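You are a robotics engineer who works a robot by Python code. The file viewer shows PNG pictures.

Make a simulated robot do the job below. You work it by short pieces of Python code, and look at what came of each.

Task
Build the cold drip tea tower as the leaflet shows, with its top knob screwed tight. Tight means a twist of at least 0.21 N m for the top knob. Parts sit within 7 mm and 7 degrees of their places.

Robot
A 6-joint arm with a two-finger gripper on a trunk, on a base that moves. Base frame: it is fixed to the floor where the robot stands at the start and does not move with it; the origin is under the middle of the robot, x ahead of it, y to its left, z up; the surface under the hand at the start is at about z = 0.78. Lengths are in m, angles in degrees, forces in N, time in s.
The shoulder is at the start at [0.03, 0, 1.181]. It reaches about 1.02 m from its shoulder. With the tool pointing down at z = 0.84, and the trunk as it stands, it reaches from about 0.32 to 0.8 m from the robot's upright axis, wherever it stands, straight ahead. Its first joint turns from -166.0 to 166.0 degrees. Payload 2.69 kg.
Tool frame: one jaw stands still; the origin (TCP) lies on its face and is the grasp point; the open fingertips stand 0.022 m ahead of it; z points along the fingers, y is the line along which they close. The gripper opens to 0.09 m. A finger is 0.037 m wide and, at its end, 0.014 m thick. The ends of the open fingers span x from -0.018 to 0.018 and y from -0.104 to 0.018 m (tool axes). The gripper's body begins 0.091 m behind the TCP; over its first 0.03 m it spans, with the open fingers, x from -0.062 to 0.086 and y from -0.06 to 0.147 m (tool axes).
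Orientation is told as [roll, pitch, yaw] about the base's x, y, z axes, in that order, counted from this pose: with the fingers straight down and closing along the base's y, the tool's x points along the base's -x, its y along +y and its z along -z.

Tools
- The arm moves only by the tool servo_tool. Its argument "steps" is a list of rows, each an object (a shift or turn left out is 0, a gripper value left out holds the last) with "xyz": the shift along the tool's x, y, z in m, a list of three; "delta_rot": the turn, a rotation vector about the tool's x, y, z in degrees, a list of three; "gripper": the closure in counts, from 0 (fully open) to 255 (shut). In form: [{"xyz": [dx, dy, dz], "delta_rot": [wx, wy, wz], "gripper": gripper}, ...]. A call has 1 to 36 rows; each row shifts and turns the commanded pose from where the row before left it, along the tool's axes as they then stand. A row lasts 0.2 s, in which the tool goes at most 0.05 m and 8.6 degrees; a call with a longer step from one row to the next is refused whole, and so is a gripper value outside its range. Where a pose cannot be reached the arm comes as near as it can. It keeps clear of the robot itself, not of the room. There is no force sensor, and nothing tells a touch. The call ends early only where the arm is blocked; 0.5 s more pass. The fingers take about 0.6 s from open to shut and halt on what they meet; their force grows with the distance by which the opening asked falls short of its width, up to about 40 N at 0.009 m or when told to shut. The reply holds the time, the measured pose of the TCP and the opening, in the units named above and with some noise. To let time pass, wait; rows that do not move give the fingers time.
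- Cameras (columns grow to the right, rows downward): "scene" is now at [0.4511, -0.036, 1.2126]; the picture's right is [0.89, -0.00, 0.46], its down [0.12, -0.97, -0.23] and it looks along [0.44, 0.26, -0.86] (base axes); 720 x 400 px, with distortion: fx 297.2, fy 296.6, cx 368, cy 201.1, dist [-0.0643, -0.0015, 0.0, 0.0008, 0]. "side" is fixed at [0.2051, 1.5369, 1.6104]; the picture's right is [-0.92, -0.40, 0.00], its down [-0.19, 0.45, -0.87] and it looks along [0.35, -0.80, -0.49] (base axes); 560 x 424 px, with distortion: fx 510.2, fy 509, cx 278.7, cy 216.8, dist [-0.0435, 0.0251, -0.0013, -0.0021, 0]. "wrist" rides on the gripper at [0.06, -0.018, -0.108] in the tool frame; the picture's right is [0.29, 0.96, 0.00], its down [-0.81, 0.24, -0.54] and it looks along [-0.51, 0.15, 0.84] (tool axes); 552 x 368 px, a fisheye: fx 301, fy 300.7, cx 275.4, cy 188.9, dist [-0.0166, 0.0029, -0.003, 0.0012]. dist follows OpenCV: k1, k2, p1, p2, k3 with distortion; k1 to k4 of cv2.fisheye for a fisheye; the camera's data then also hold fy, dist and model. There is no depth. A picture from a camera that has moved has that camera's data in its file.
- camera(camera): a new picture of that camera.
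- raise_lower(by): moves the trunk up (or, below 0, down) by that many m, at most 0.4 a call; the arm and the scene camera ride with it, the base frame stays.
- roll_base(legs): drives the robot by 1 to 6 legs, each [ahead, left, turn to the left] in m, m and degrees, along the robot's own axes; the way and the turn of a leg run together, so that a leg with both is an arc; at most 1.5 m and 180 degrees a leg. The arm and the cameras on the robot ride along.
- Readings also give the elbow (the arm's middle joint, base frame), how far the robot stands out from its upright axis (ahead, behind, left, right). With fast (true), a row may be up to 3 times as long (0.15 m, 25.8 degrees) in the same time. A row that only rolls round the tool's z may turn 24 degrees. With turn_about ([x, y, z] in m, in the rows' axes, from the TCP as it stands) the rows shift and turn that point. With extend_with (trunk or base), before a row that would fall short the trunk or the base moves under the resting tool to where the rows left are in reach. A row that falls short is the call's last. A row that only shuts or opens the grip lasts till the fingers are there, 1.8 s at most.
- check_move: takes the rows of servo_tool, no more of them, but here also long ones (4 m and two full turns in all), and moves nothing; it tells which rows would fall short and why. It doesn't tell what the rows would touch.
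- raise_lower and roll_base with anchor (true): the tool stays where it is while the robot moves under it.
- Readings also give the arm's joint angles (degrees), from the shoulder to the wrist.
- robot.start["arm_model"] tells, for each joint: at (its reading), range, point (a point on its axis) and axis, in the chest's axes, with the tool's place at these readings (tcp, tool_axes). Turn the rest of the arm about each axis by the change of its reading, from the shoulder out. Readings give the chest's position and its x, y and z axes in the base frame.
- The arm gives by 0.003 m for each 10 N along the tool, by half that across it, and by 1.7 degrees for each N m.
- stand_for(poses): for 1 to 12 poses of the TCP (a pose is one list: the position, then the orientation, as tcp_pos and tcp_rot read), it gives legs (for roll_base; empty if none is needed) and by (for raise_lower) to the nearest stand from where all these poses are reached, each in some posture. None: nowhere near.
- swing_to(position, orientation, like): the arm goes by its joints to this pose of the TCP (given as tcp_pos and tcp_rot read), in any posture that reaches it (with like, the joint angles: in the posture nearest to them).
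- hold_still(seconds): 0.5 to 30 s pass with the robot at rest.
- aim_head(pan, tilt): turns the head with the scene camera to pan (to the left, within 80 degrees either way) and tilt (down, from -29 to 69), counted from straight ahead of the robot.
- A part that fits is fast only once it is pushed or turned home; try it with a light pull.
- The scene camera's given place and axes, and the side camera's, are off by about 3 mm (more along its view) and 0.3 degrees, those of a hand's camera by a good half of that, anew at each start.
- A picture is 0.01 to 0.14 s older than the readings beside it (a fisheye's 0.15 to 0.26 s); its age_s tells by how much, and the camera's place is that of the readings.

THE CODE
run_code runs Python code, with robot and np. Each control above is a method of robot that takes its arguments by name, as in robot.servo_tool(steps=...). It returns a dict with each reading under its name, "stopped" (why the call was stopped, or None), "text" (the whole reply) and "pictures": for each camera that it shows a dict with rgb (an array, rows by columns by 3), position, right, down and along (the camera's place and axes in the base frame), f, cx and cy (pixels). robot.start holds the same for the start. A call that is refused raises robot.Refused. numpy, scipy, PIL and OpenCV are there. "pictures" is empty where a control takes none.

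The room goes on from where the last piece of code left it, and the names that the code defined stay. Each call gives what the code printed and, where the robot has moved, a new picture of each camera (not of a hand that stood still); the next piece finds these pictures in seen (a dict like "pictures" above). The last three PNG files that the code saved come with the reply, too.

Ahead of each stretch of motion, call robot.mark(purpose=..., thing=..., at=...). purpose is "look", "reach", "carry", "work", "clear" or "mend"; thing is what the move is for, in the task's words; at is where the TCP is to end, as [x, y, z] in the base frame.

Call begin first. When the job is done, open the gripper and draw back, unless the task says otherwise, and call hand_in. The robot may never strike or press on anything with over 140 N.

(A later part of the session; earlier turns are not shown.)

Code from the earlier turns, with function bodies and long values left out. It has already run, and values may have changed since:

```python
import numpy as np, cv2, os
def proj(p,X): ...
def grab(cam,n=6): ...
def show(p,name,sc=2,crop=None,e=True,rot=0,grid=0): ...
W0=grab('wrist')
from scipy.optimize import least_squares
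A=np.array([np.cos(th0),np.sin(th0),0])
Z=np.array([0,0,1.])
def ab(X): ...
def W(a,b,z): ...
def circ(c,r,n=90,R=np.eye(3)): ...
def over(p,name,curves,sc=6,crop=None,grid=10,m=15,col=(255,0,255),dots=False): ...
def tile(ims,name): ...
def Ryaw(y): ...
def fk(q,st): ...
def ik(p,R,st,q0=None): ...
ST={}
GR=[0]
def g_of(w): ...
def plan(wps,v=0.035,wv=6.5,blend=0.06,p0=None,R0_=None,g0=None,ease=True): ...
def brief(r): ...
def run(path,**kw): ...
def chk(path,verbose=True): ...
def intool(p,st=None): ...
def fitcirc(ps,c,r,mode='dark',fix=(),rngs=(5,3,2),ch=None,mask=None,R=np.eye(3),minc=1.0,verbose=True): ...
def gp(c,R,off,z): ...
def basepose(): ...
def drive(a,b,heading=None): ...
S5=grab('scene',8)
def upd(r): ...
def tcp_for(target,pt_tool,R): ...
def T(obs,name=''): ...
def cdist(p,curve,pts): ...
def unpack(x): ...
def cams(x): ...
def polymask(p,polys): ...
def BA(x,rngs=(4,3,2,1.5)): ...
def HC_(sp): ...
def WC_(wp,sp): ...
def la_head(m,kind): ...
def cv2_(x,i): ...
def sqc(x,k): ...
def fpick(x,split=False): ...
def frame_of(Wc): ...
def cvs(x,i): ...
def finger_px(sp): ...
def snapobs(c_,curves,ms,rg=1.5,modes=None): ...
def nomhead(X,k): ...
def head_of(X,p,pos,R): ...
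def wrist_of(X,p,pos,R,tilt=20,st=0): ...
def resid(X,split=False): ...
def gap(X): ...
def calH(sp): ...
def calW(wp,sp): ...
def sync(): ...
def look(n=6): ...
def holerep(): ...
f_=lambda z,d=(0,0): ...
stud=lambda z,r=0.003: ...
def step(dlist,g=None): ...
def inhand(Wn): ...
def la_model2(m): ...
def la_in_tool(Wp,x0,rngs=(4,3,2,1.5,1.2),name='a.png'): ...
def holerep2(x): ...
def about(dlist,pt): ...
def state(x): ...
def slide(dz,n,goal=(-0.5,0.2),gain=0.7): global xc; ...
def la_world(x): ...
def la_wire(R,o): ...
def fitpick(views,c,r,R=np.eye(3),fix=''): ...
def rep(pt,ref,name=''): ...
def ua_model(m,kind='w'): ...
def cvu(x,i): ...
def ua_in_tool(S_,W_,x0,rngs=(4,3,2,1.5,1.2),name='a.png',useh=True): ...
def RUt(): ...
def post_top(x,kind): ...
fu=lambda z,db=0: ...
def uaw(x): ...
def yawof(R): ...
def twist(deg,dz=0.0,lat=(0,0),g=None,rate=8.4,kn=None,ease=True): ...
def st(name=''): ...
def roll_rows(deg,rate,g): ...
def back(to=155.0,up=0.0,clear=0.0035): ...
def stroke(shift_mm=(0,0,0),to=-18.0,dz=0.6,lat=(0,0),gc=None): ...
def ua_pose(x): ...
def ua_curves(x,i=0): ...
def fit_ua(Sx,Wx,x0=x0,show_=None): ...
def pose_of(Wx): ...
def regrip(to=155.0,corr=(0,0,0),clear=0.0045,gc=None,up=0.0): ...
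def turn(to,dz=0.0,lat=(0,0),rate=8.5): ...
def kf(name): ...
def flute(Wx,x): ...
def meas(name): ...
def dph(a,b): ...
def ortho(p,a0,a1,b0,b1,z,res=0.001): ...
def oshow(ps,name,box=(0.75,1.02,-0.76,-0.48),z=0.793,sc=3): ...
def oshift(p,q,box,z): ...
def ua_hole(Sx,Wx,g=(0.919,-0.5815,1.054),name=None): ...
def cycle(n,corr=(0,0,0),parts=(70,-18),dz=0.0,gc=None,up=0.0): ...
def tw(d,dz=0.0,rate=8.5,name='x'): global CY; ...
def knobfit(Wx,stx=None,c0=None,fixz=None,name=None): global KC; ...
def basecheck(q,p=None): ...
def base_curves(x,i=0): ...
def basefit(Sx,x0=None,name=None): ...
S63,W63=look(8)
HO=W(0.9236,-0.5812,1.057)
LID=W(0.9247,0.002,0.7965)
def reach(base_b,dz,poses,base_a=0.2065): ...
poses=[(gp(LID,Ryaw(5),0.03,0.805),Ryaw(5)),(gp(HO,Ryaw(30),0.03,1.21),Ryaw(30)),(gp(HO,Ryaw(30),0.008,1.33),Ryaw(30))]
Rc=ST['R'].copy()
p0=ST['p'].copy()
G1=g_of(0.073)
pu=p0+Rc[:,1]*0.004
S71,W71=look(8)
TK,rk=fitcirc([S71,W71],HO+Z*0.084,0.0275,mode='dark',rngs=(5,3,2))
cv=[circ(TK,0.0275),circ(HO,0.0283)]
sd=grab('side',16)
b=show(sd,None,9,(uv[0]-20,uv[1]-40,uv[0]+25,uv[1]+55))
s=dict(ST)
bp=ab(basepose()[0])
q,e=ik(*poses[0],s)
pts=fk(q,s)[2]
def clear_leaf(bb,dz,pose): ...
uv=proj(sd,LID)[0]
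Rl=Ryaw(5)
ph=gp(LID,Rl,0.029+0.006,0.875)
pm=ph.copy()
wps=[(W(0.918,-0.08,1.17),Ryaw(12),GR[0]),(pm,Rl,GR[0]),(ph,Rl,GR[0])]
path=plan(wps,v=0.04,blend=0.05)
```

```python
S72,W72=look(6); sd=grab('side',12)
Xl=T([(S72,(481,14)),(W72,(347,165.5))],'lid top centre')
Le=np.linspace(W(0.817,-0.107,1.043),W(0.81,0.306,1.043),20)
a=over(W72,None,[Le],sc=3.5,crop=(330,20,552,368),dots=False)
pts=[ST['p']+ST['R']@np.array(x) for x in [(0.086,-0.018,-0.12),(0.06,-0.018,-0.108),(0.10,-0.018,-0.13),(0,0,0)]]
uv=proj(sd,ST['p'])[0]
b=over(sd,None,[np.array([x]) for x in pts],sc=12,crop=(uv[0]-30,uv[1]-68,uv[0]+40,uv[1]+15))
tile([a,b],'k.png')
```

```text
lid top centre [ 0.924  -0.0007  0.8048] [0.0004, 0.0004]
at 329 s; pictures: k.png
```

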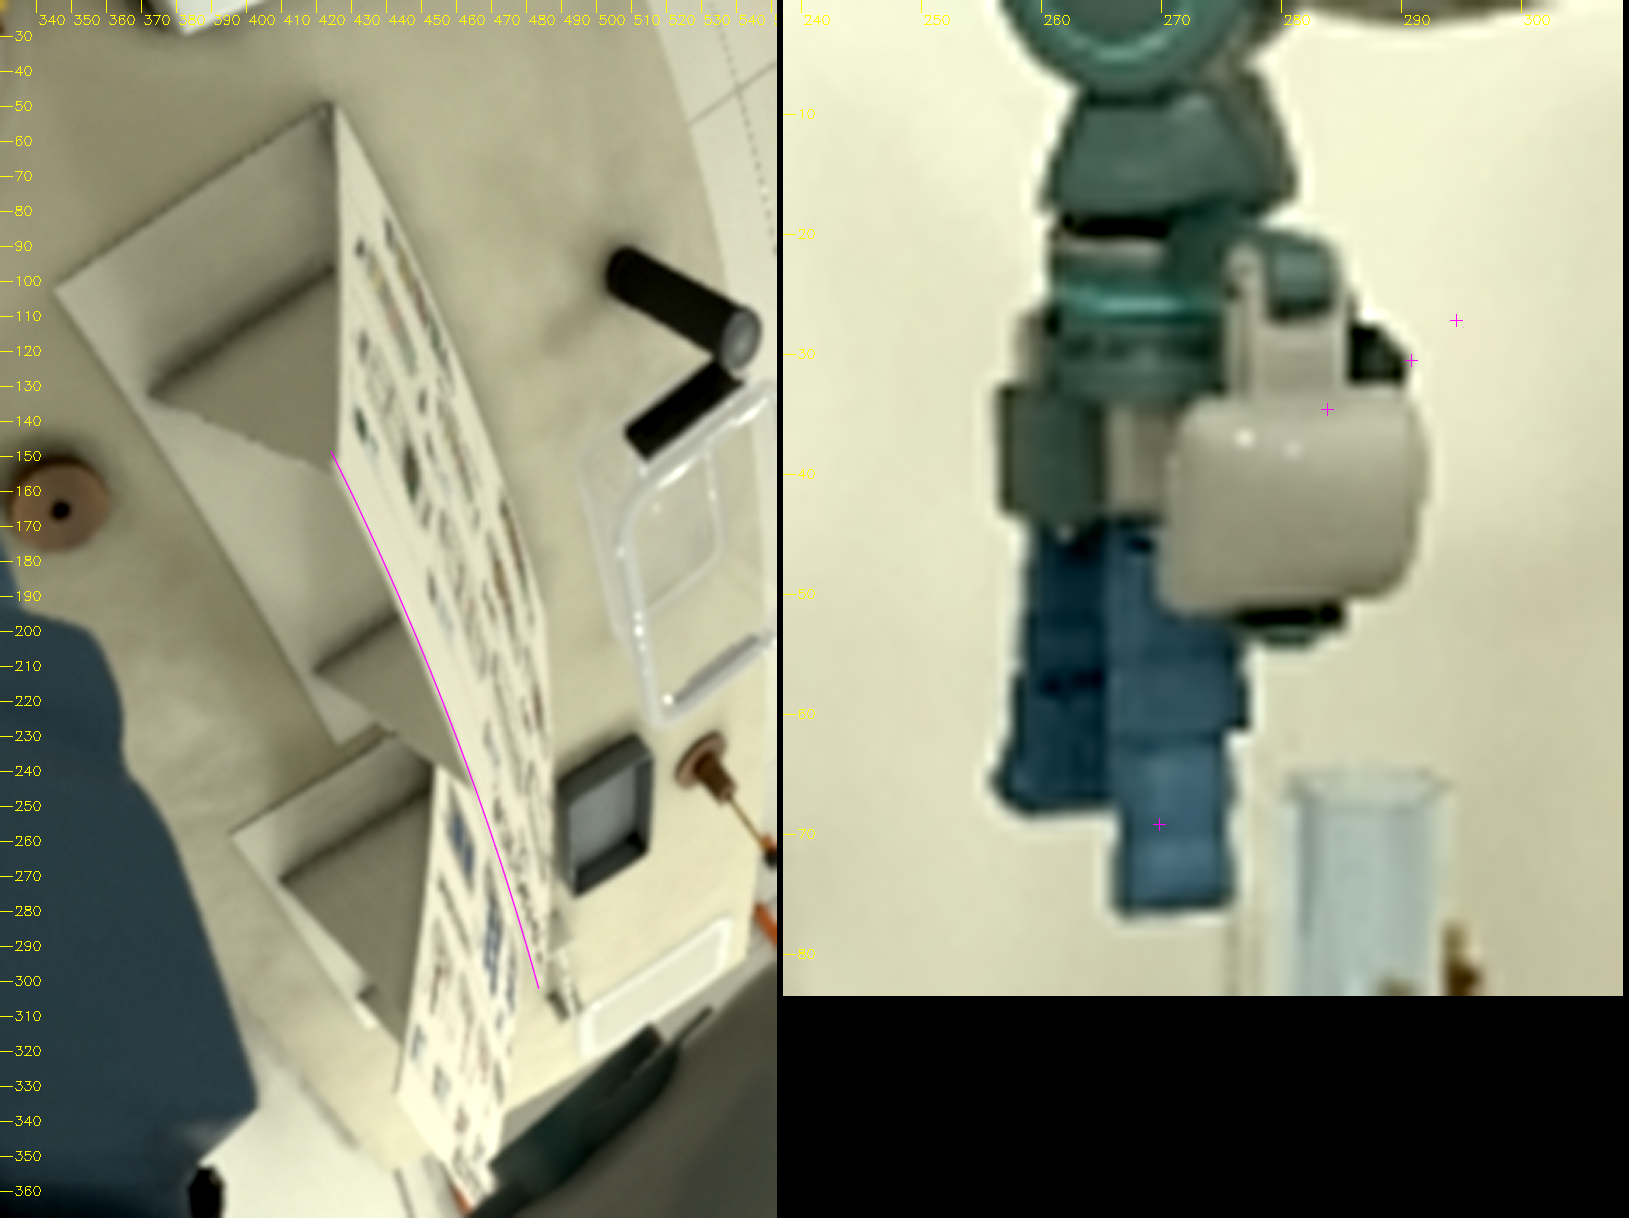

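```python
LID=W(0.9243,0.0005,0.797)
ph=gp(LID,Rl,0.029+0.006,0.872)+A*0.003; pm=ph+A*0.005; pm[2]=1.12; pm2=pm.copy(); pm2[2]=0.92
wps=[(W(0.921,-0.08,1.17),Ryaw(12),GR[0]),(pm,Rl,GR[0]),(pm2,Rl,GR[0]),(ph,Rl,GR[0])]
path=plan(wps,v=0.038,blend=0.05)
r=run(path); r=upd(robot.hold_still(seconds=0.5))
S73,W73=look(8)
cv=[circ(LID,0.029),circ(LID,0.006)]
tile([over(S73,None,cv,sc=6,m=22,dots=True),over(W73,None,cv,sc=6,m=22,dots=True)],'k.png')
print(ST['R'].T@(LID-ST['p']))
```

```text
t 333.2 abz [0.9255 0.0356 0.8729] rpy [0.0, 0.0, 15.6] w 0.0724 q [-31.4, 68.0, 0.0, 57.1, 0.0, 54.7, 14.4] stopped None
  err mm [1.2 0.2 0.9] deg [0.09 0.17 0.12]
[ 0.0046 -0.0346  0.0749]
at 334 s; pictures: scene, wrist, side, k.png
```

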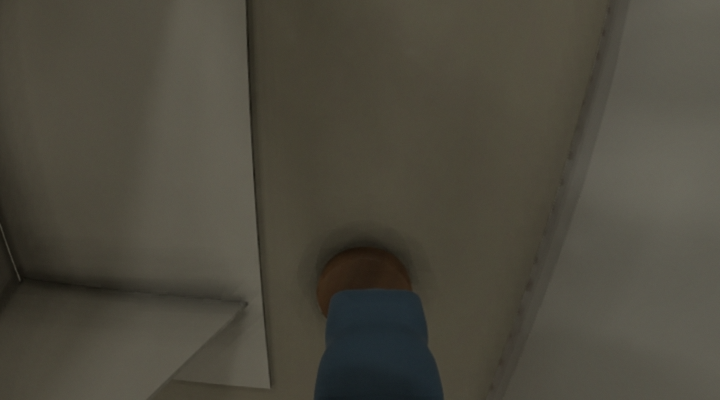

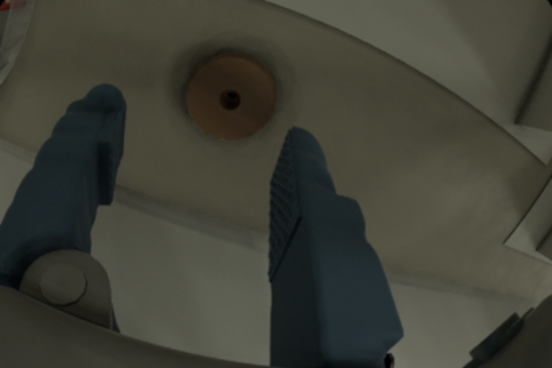

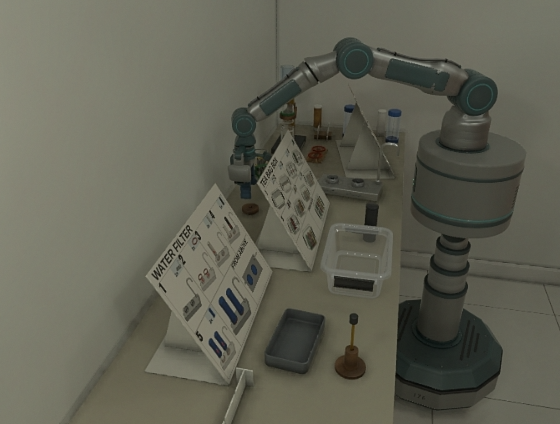

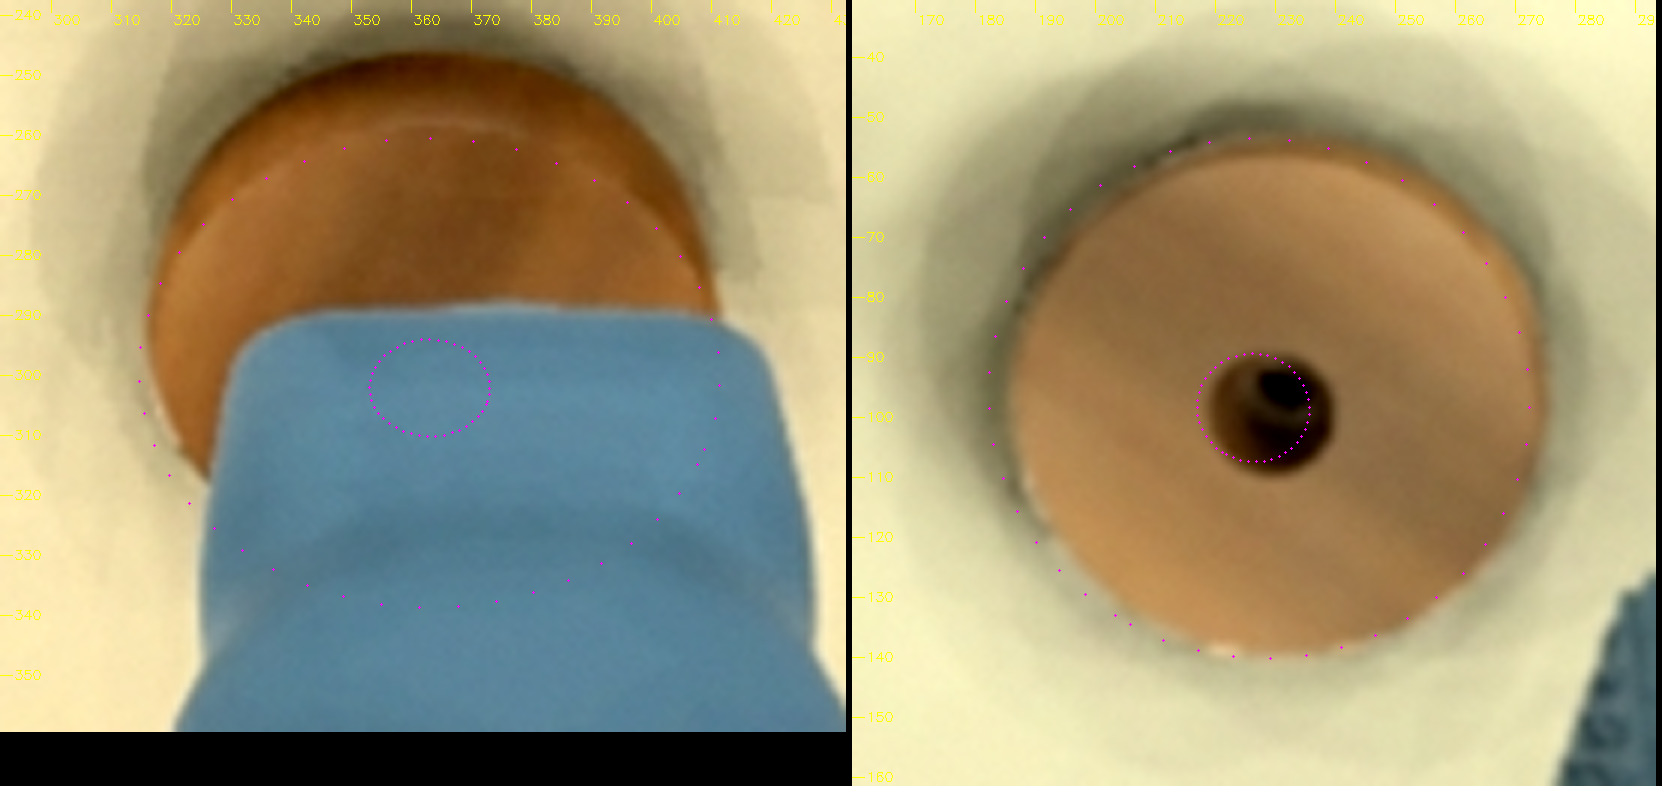

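```python
tp=[(S73,[(363.5,257.7),(345,260.5),(330,269),(320,281),(316.3,293),(318,305),(323,314),(382,261),(398,270.5)]),(W73,[(229,56),(250,61),(265,75),(273,97),(268,119),(250,135),(229,139.5),(205,133),(190,118),(185.7,98),(192,77),(208,61.5)])]
LT,rL=fitpick(tp,LID,0.028)
Hl,rH=fitpick([(W73,[(229.5,89),(219,99.5),(240,99.5),(229.5,110)])],LT,0.006,fix='z')
lo=[(S73,[(363,245.8),(345,248.5),(331,256),(382,248.5),(396,256.5),(405,268)]),(W73,[(232,53),(252,58.5),(268,73)])]
def f(y): return np.concatenate([cdist(p,circ(np.r_[LT[:2],y[0]],rL,200),pts) for p,pts in lo])
o=least_squares(f,[0.787],x_scale=0.001); print('lower edge z',o.x,o.fun.round(1))
cv=[circ(LT,rL),circ(Hl,rH),circ(np.r_[LT[:2],o.x[0]],rL),circ(np.r_[LT[:2],0.78],0.0245)]
tile([over(S73,None,cv,sc=6,m=22,dots=True),over(W73,None,cv,sc=6,m=22,dots=True)],'k.png')
show(W73,'w.png',24,(212,82,248,116),grid=5)
```

```text
pick fit ab [0.9248 0.002  0.7956] r 0.0284 res 1.26
pick fit ab [0.9247 0.0025 0.7956] r 0.0069 res 0.22
lower edge z [0.7805] [-0.7  0.3  1.3 -0.2 -0.   0.  -0.  -0.5  0.1]
at 334 s; pictures: k.png, w.png
```

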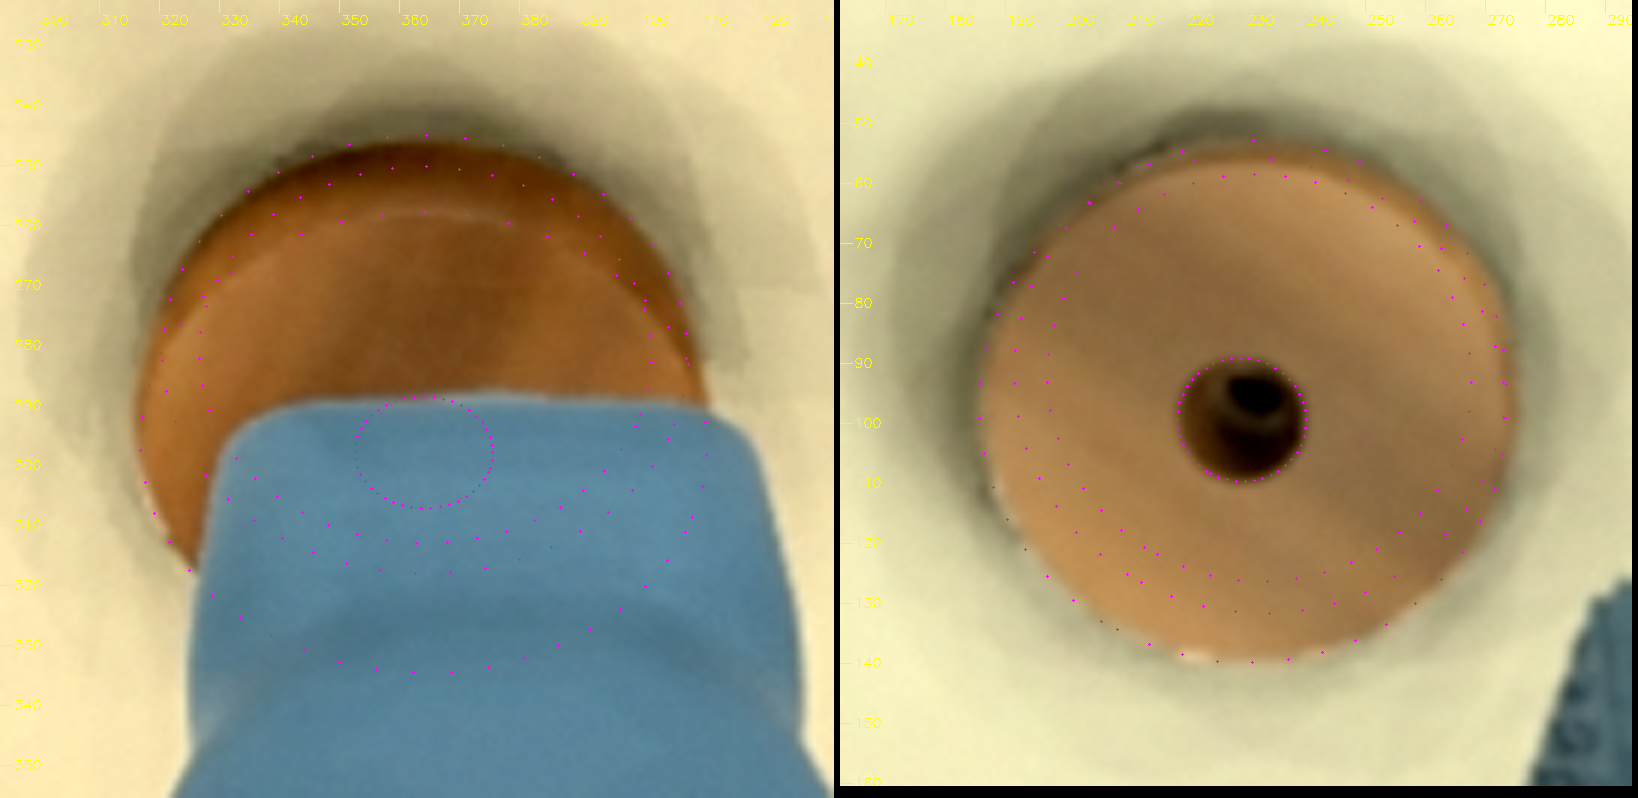

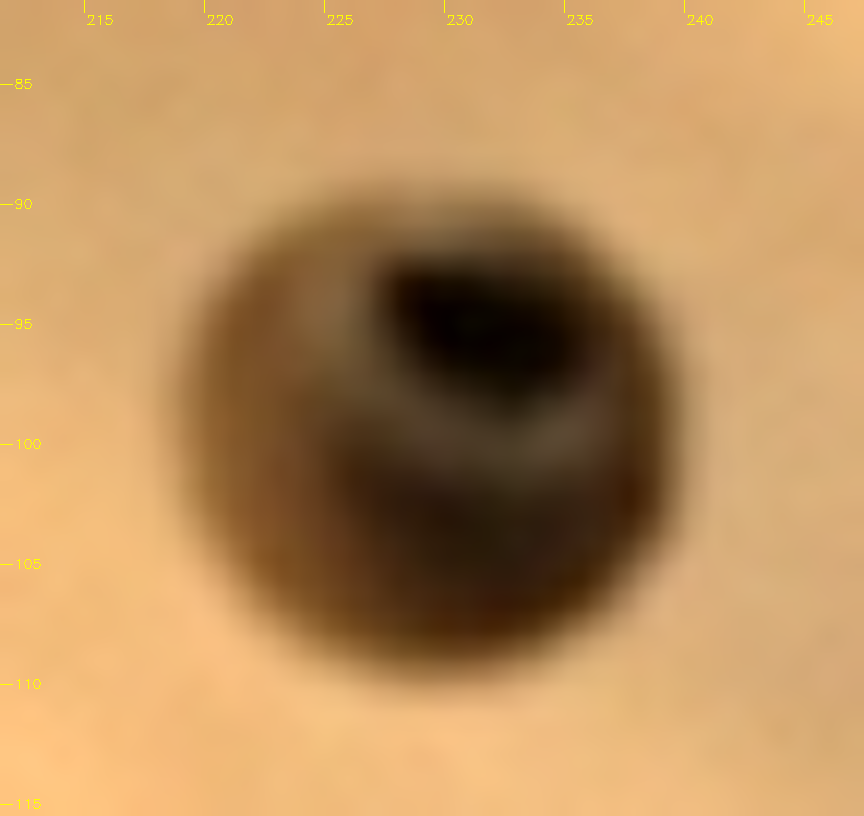

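```python
tile([show(S72,None,12,(452,0,506,46),grid=5),show(W72,None,14,(326,143,368,185),grid=5),show(sd,None,16,(235,195,265,222),grid=5)],'k.png')
import os; print(sorted(os.listdir('.')))
# best view of the leaflet
Lc=W(0.60,-0.55,0.92)
for k in sorted([k for k in globals() if (k[0] in 'SW' and k[1:].isdigit())],key=lambda k:int(k[1:])):
    p=globals()[k]
    if isinstance(p,dict) and 'rgb' in p:
        uv=proj(p,Lc)[0]; dd=ab(p['position']); 
        if 0<uv[0]<p['rgb'].shape[1] and 0<uv[1]<p['rgb'].shape[0] and dd[0]<0.56: print(k,uv.round(),dd.round(2),np.linalg.norm(p['position']-Lc).round(2))
```

```text
['.link', '.mark', '.new', '.shown', 'a.png', 'b.png', 'c.png', 'k.png', 'k2.png', 'ka52.png', 'ka53.png', 'ka54.png', 'now.json', 'pics', 'printed.txt', 's.png', 's2.png', 'sd.png', 'w.png']
W0 [ 70. 219.] [ 0.31 -0.25  1.23] 0.51
W4 [250. 111.] [ 0.51 -0.61  1.26] 0.36
S5 [415. 244.] [ 0.5  -0.48  1.22] 0.33
W5 [251. 111.] [ 0.51 -0.61  1.26] 0.36
at 334 s; pictures: k.png
```

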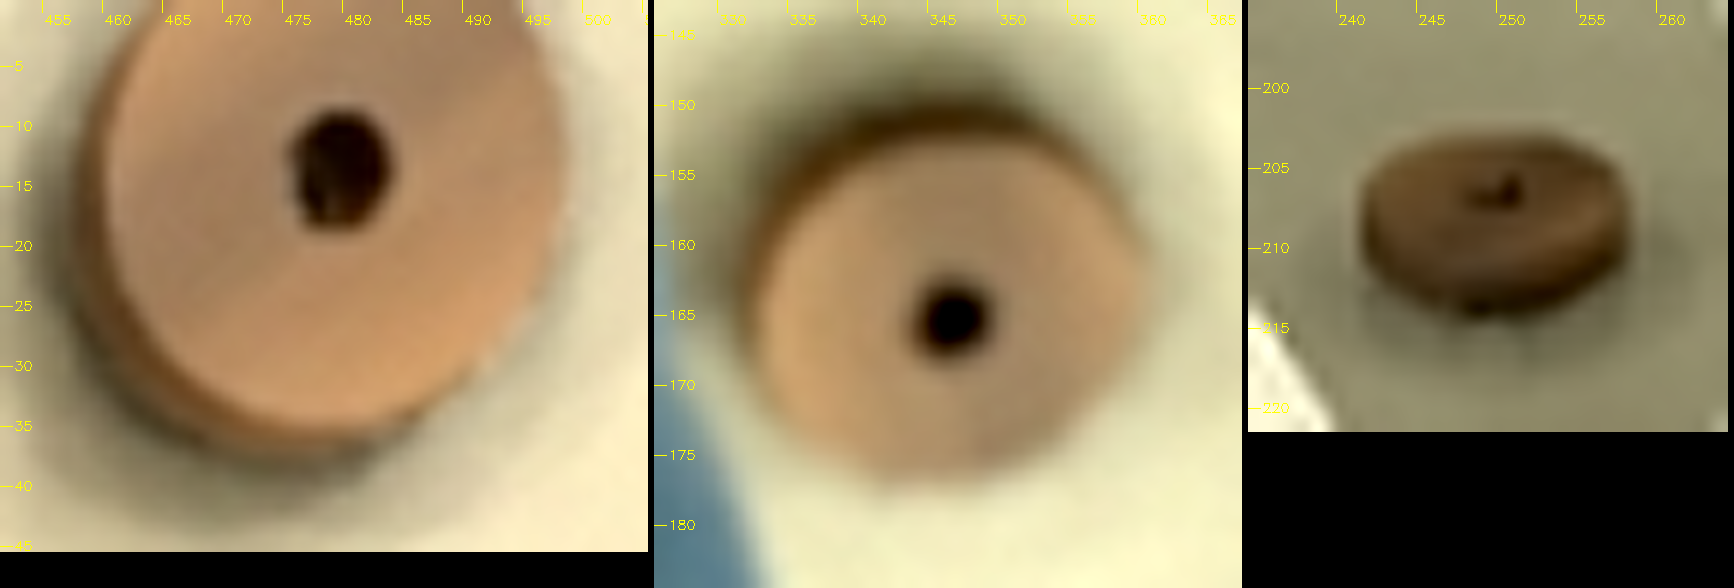

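```python
X=T([(S72,(480,13.8)),(W72,(346.8,165.4)),(W73,(229.5,99.5))],'hole')
X=T([(W72,(346.8,165.4)),(W73,(229.5,99.5))],'hole w only')
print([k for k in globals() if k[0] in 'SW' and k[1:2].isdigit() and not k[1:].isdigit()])
print(sorted(os.listdir('pics'))[:30], len(os.listdir('pics')))
for k in ['S0','S1','S2','S3','S4']:
    if k in globals(): print(k,proj(globals()[k],Lc).round(),ab(globals()[k]['position']).round(2))
```

```text
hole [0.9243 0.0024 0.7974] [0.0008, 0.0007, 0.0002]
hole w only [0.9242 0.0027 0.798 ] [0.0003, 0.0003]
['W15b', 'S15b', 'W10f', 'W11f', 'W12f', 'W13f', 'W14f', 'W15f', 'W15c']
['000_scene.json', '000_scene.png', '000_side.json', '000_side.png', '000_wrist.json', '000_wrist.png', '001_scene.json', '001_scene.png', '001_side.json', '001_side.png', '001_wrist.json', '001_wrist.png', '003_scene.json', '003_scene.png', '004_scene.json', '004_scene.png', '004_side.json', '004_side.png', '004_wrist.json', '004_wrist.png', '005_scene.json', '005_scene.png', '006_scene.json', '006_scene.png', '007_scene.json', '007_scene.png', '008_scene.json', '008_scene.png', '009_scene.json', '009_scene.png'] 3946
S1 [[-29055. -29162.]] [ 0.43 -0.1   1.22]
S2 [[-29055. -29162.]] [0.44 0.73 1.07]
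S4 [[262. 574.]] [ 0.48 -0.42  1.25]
at 334 s; pictures: none, as the robot has not moved
```

```python
show(S5,'s.png',3,(180,40,640,400))
show(W0,'w.png',5,(0,120,220,330))
```

```text
at 334 s; pictures: s.png, w.png
```

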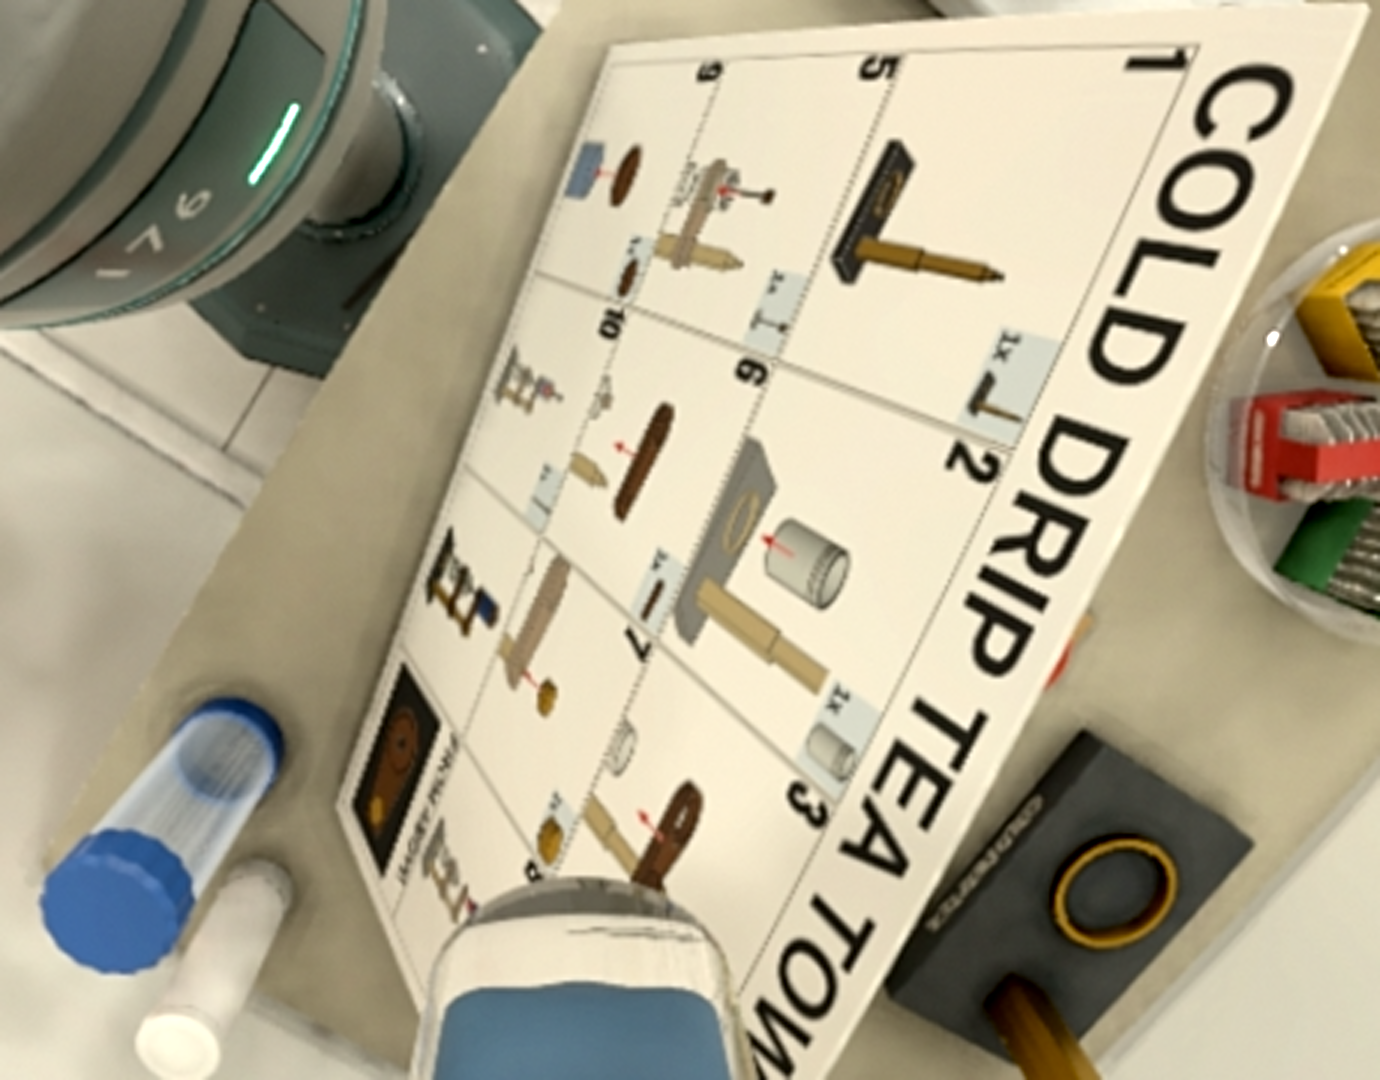

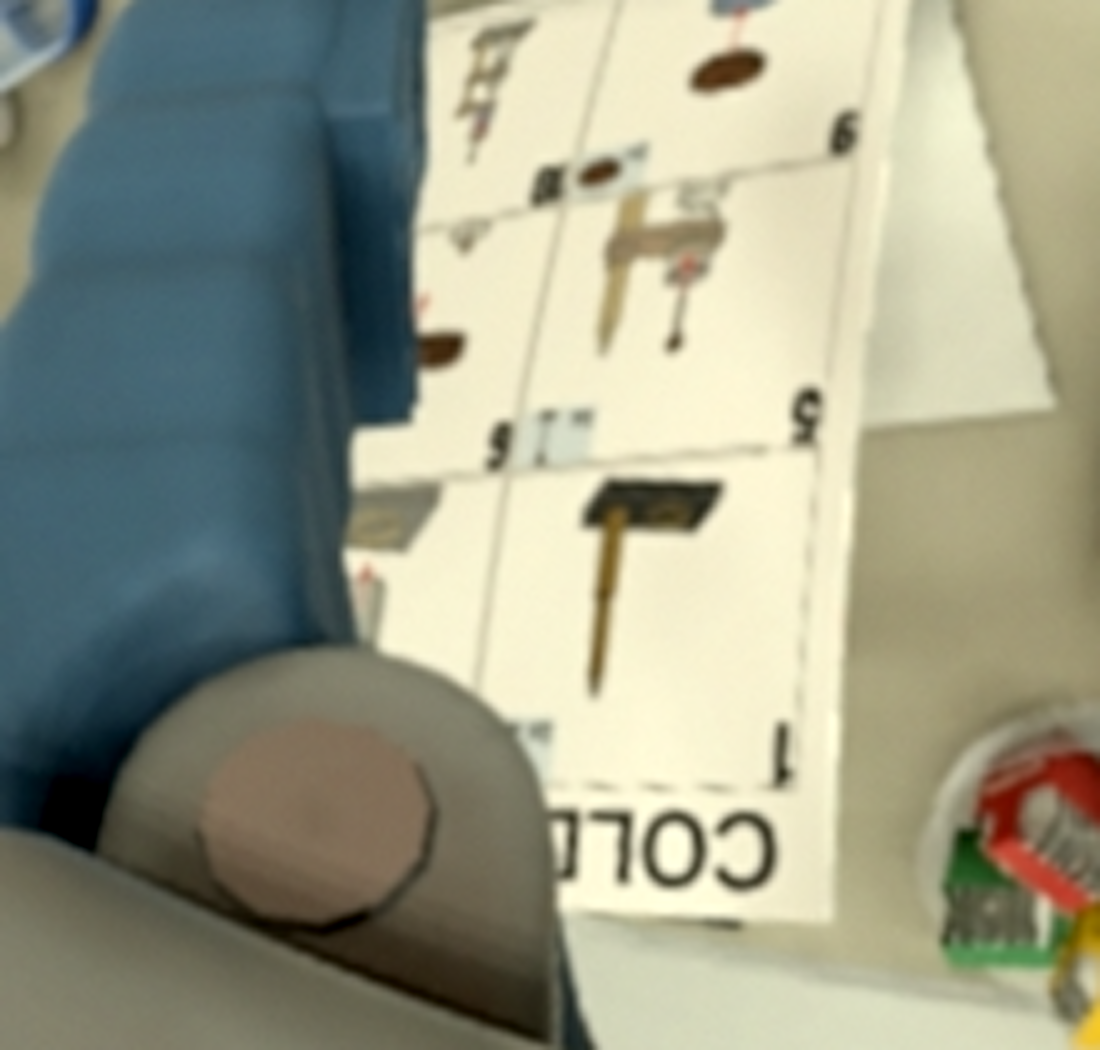

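```python
LT=W(0.9246,0.0024,0.7972); rL=0.0282
p1=gp(LT,Rl,rL+0.005,0.835); p2=gp(LT,Rl,rL+0.003,0.8095)
r=run(plan([(p1,Rl),(p2,Rl)],v=0.016,blend=0.01))
print('lid top in tool',ST['R'].T@(LT-ST['p']))
r=upd(robot.hold_still(seconds=0.5))
S74,W74=look(8)
cv=[circ(LT,rL),circ(LT,0.0068),circ(LT-Z*0.011,rL)]
over(W74,'k.png',cv,sc=7,m=22,dots=True)
sd=grab('side',12); show(sd,'sd.png',16,(225,170,275,222),grid=5)
```

```text
t 335.4 abz [0.9229 0.0345 0.8102] rpy [-0.1, -0.4, 15.2] w 0.0724 q [-31.4, 73.7, 0.0, 55.3, -0.2, 50.4, 15.0] stopped None
  err mm [1.  1.  0.7] deg [ 0.13 -0.17 -0.38]
lid top in tool [ 0.0009 -0.0321  0.0129]
at 336 s; pictures: scene, wrist, side, k.png, sd.png
```

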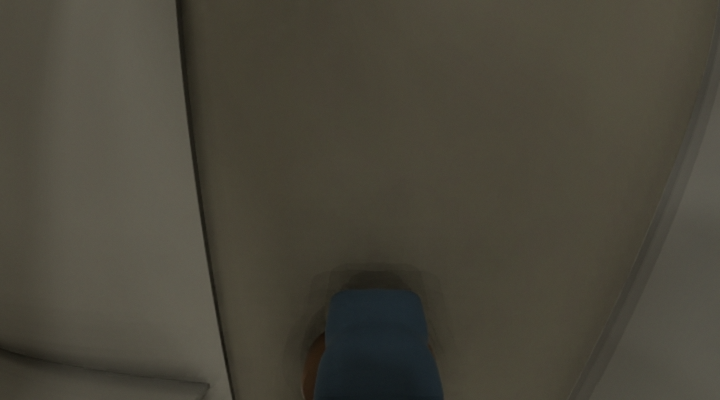

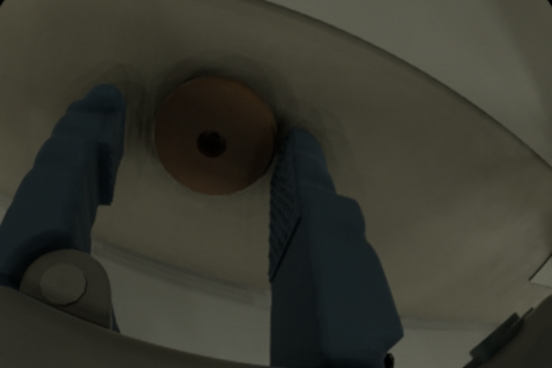

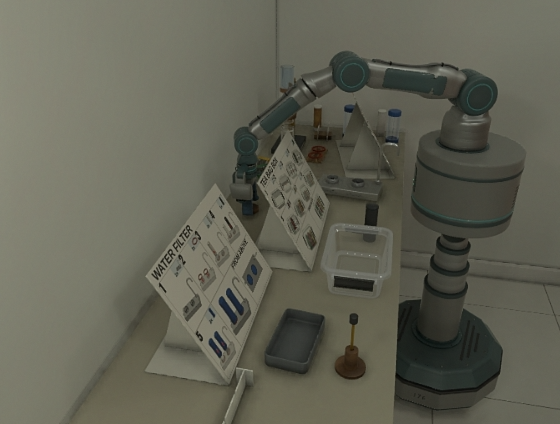

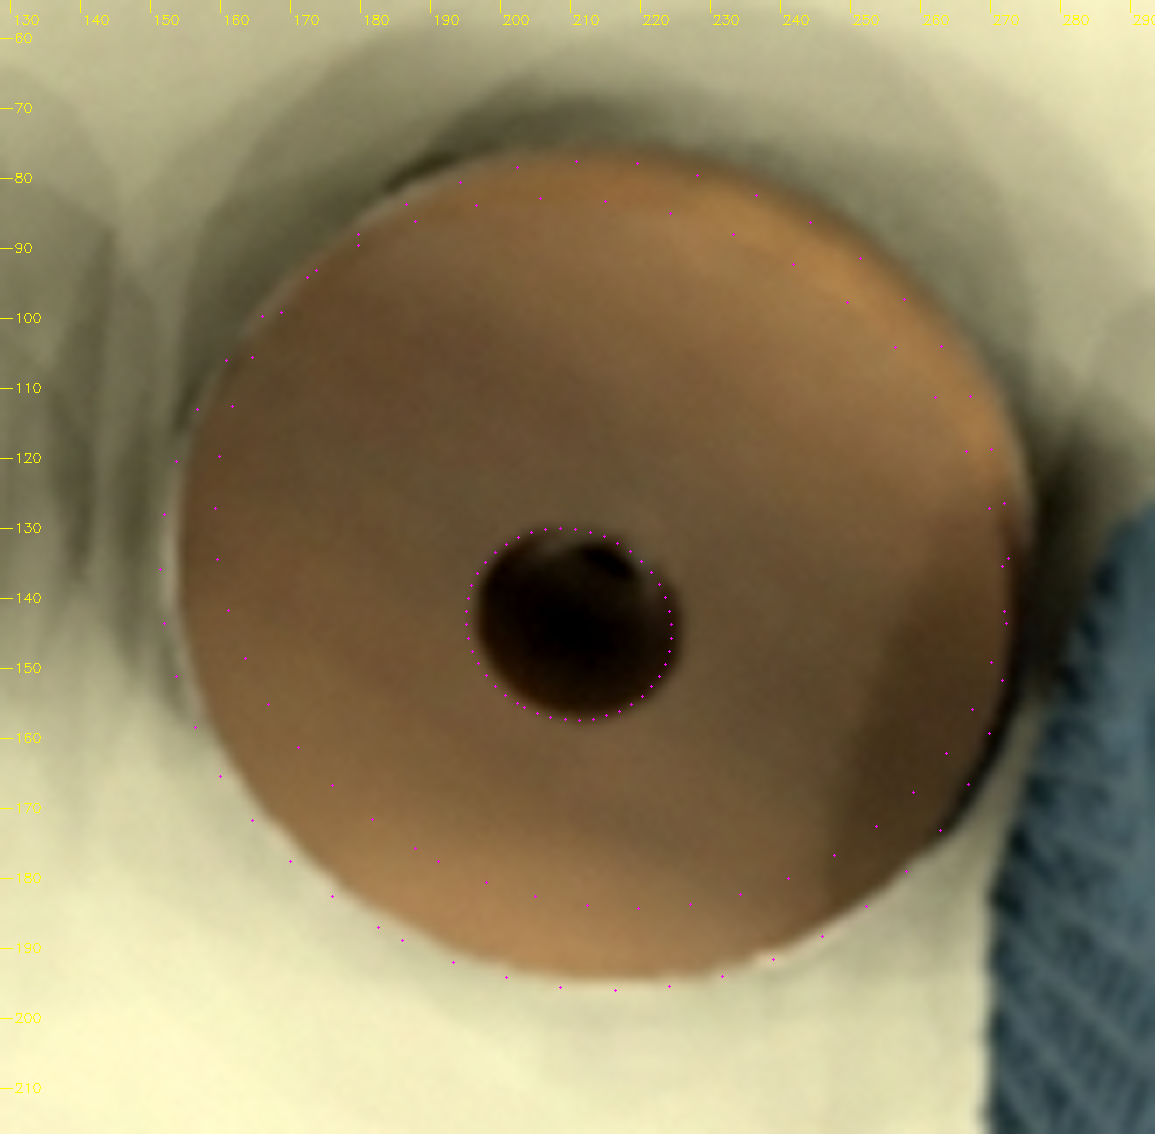

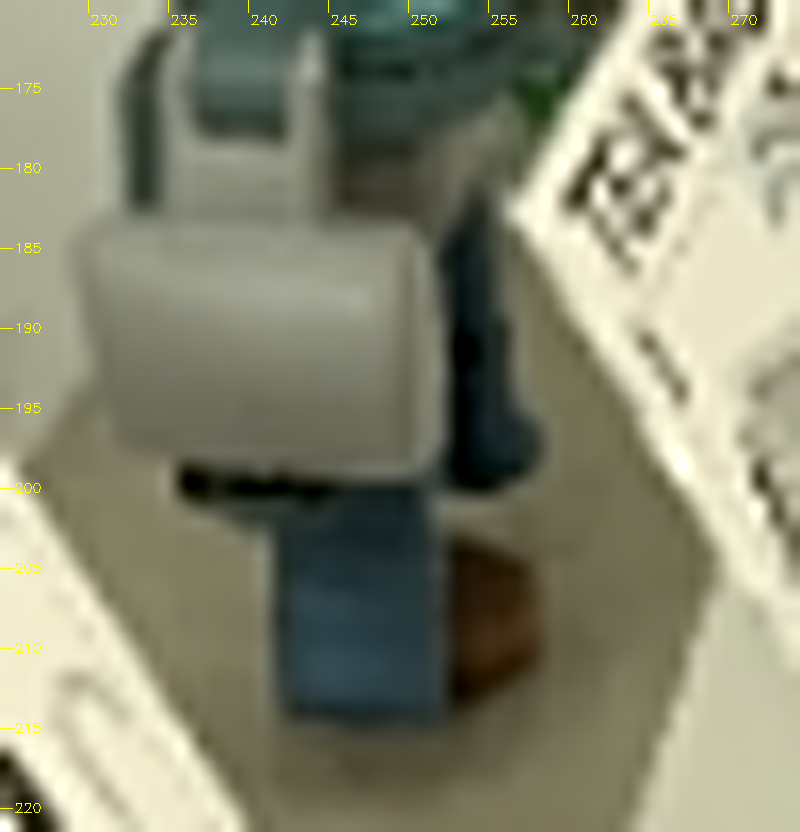

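```python
Rc=ST['R'].copy(); p0=ST['p'].copy(); p1=p0+Rc@np.array([0.0008,-0.0026,0.0024])
path=[(p0,Rc,GR[0]),(p1,Rc,g_of(0.066)),(p1,Rc,g_of(0.060)),(p1,Rc,g_of(0.056)),(p1,Rc,g_of(0.0495))]
r=run(path); r=upd(robot.hold_still(seconds=0.5))
print('lid top in tool (old)',ST['R'].T@(LT-ST['p']),ST['grip_width'])
S75,W75=look(8); st75=dict(ST); wi=intool(W75)
zt=ST['p'][2]-0.7968
LH,rh=fitcirc([wi],np.array([0,-0.028,zt]),0.0068,mode='edge',fix='z',rngs=(6,3,2),ch=0)
print(LH,rh)
over(wi,'k.png',[circ(LH,rh),circ(LH,rL),circ(LH+[0,0,0.013],rL)],sc=7,m=22,dots=True)
```

```text
t 337.3 abz [0.9223 0.0323 0.808 ] rpy [-0.1, -0.1, 15.1] w 0.0552 q [-31.3, 74.0, 0.0, 55.2, -0.3, 50.5, 15.0] stopped None
  err mm [-0.   0.5  0. ] deg [-0.21  0.22 -0.01]
lid top in tool (old) [ 0.0002 -0.03    0.0109] 0.0552
Traceback (most recent call last):
  File "code148", line 7, in <module>
    LH,rh=fitcirc([wi],np.array([0,-0.028,zt]),0.0068,mode='edge',fix='z',rngs=(6,3,2),ch=0)
          ~~~~~~~^^^^^^^^^^^^^^^^^^^^^^^^^^^^^^^^^^^^^^^^^^^^^^^^^^^^^^^^^^^^^^^^^^^^^^^^^^^
  File "code10", line 33, in fitcirc
    uv,n,ok,cn=snap(p,circ(x[:3],x[3],R=R),mode,rg,ch); ok&=cn>minc
               ~~~~^^^^^^^^^^^^^^^^^^^^^^^^^^^^^^^^^^^
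  File "code10", line 19, in snap
    g=gaussian_filter(gray(p,ch),sig); uv=proj(p,pts3); t=np.gradient(uv,axis=0); n=np.c_[t[:,1],-t[:,0]]; n/=np.linalg.norm(n,axis=1,keepdims=True)+1e-9
                      ~~~~^^^^^^
  File "code10", line 16, in gray
    im=p['rgb'].astype(np.float32); return im.mean(2) if ch is None else im@np.array(ch,np.float32)
                                                                         ~~^~~~~~~~~~~~~~~~~~~~~~~~
ValueError: matmul: Input operand 1 does not have enough dimensions (has 0, gufunc core with signature (n?,k),(k,m?)->(n?,m?) requires 1)
at 338 s; pictures: scene, wrist, side
```

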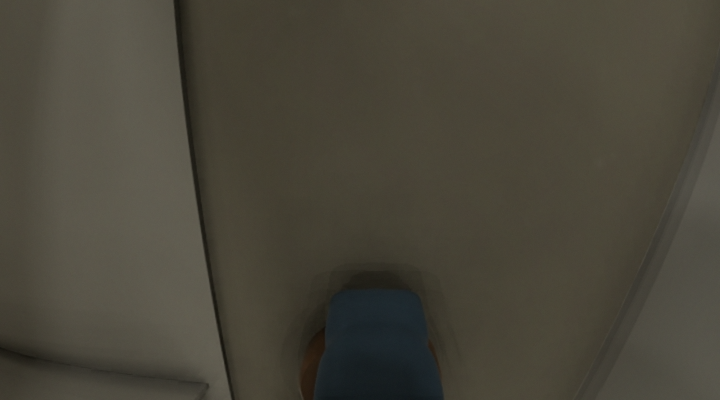

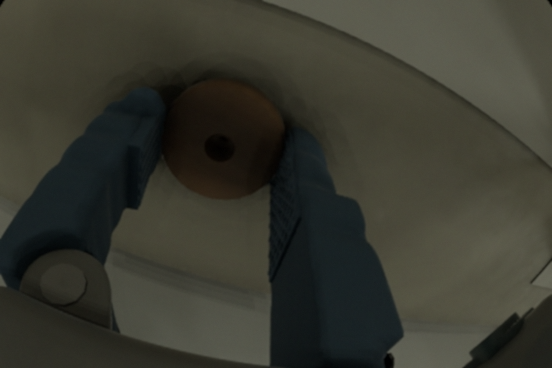

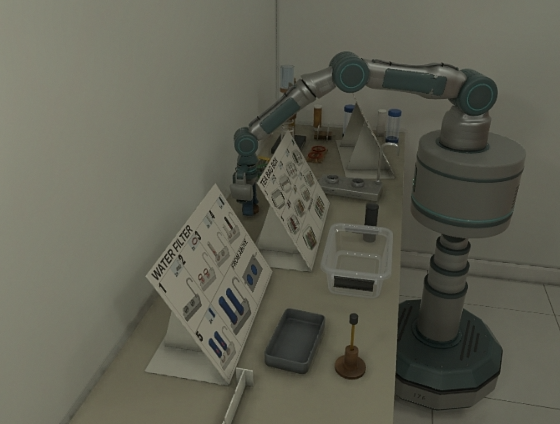

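```python
LH,rh=fitcirc([wi],np.array([0,-0.0272,zt]),0.0068,mode='edge',fix='z',rngs=(4,3,2),ch=(1,0,0),minc=0.3)
print(LH,rh)
over(wi,'k.png',[circ(LH,rh),circ(LH,0.0278),circ(LH+[0,0,0.013],0.0278)],sc=7,m=22,dots=True)
print(ST['trunk travel left (down, up)'])
```

```text
fit [ 0.0012 -0.0275  0.0112  0.0068] ab [-0.0038 -0.0272  0.0112] n 87 med res 0.1
[ 0.0012 -0.0275  0.0112] 0.006831959105987993
[-0.25, 0.29]
at 338 s; pictures: k.png
```

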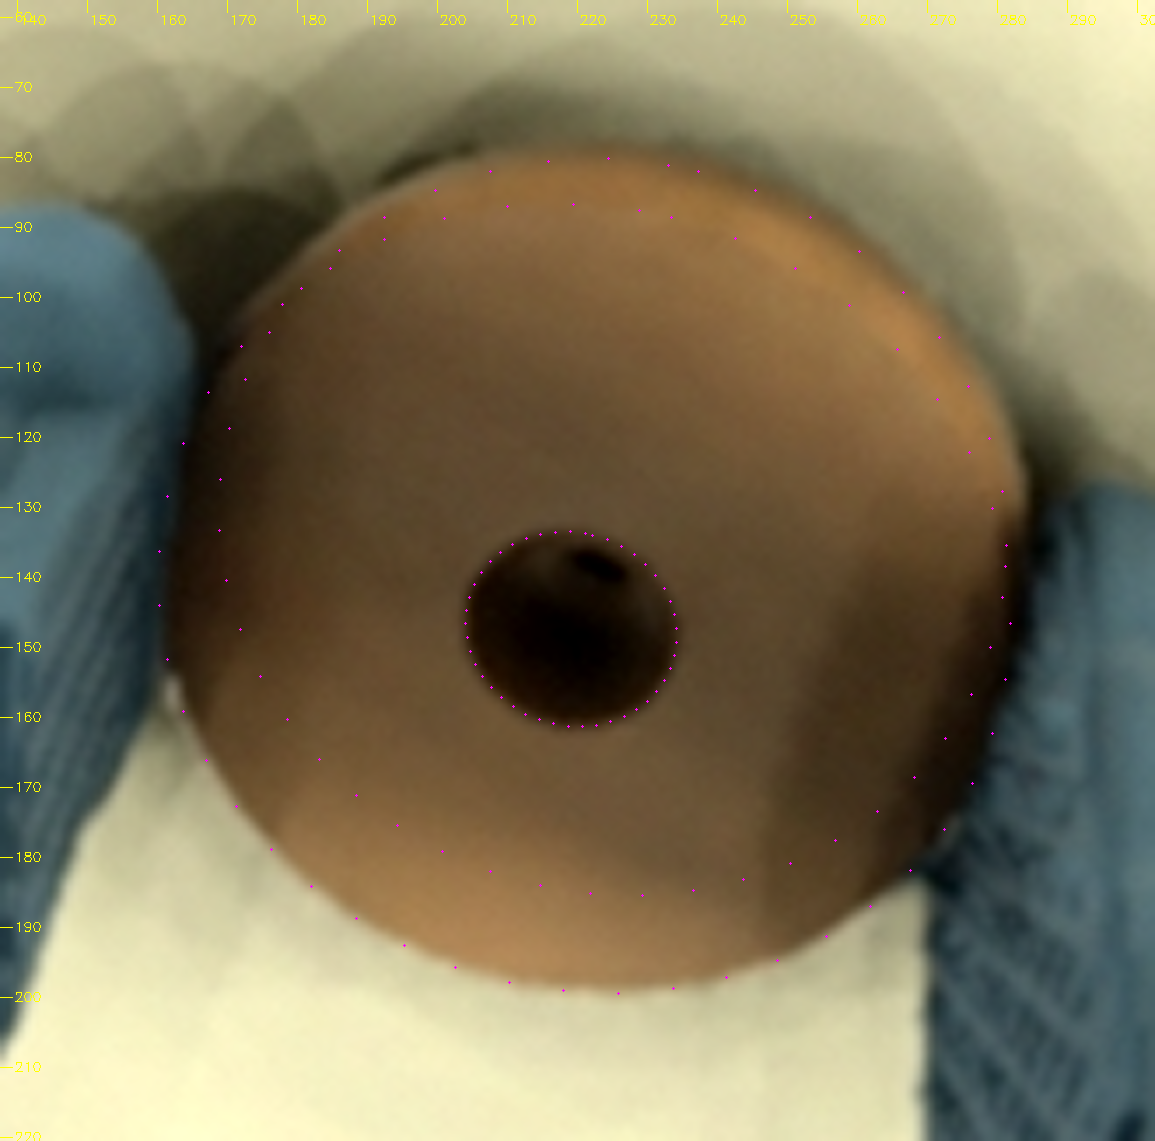

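```python
LB=np.array([0.0012,-0.0275,ST['p'][2]-0.78]); print(LB)
Rt2=Ryaw(35)
robot.mark(purpose='carry',thing='lid',at=tcp_for(TK-Z*0.005,LB,Rt2).tolist())
r=upd(robot.raise_lower(by=0.13)); brief(r)
p0=ST['p'].copy(); ph=tcp_for(TK+Z*0.035,LB,Rt2)
wps=[(p0+W(0.004,0,0.15),Rl),(W(0.915,-0.12,1.19),Ryaw(12)),(W(0.905,-0.47,1.222),Ryaw(31)),(ph,Rt2)]
path=plan(wps,v=0.042,blend=0.06); print(len(path))
for p,R,g in path: print(ab(p+R@LB).round(3),round(yawof(R)),end=' ')
chk(path)
```

```text
[ 0.0012 -0.0275  0.028 ]
t 339.9 abz [0.9229 0.0329 0.9373] rpy [0.0, -0.2, 15.1] w 0.0552 q [-31.4, 74.0, 0.0, 55.2, -0.3, 50.4, 15.0] stopped None
22
[0.924 0.005 0.909] 5 [0.924 0.005 0.923] 5 [0.925 0.005 0.951] 5 [0.926 0.005 0.992] 5 [0.927 0.002 1.031] 5 [ 0.927 -0.013  1.063] 6 [ 0.926 -0.04   1.09 ] 7 [ 0.924 -0.074  1.112] 9 [ 0.922 -0.107  1.135] 10 [ 0.92  -0.143  1.152] 12 [ 0.92  -0.18   1.164] 14 [ 0.919 -0.22   1.169] 16 [ 0.919 -0.261  1.172] 18 [ 0.919 -0.301  1.176] 20 [ 0.919 -0.341  1.18 ] 23 [ 0.919 -0.381  1.184] 25 [ 0.919 -0.421  1.187] 27 [ 0.918 -0.461  1.191] 29 [ 0.919 -0.501  1.19 ] 31 [ 0.921 -0.541  1.185] 33 [ 0.923 -0.568  1.179] 34 [ 0.923 -0.581  1.176] 35 0 [0.9229 0.0329 0.9373] [-31.  74.   0.  55.   0.  51.  15.] 0.0 elbow [ 0.62 -0.07  1.38]
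4 [0.9258 0.0291 1.0586] [-31.  63.   0.  59.   0.  58.  14.] 0.0 elbow [ 0.6  -0.08  1.46]
8 [ 0.9181 -0.0801  1.1629] [-22.  50.   0.  69.   0.  62.   0.] 0.0 elbow [ 0.58 -0.14  1.54]
12 [ 0.9117 -0.2341  1.2004] [ -9.  45.   0.  72.   0.  63. -21.] 0.0 elbow [ 0.56 -0.22  1.57]
16 [ 0.9071 -0.3962  1.2153] [  4.  48.   0.  64.   0.  68. -43.] 0.0 elbow [ 0.56 -0.29  1.55]
20 [ 0.9081 -0.5451  1.2071] [ 15.  60.   0.  41.   0.  79. -62.] 0.0 elbow [ 0.58 -0.37  1.48]
21 [ 0.9087 -0.5583  1.2045] [ 16.  62.   0.  38.   0.  80. -63.] 0.0 elbow [ 0.58 -0.38  1.47]
every row is in reach
at 340 s; pictures: scene, wrist, side
```

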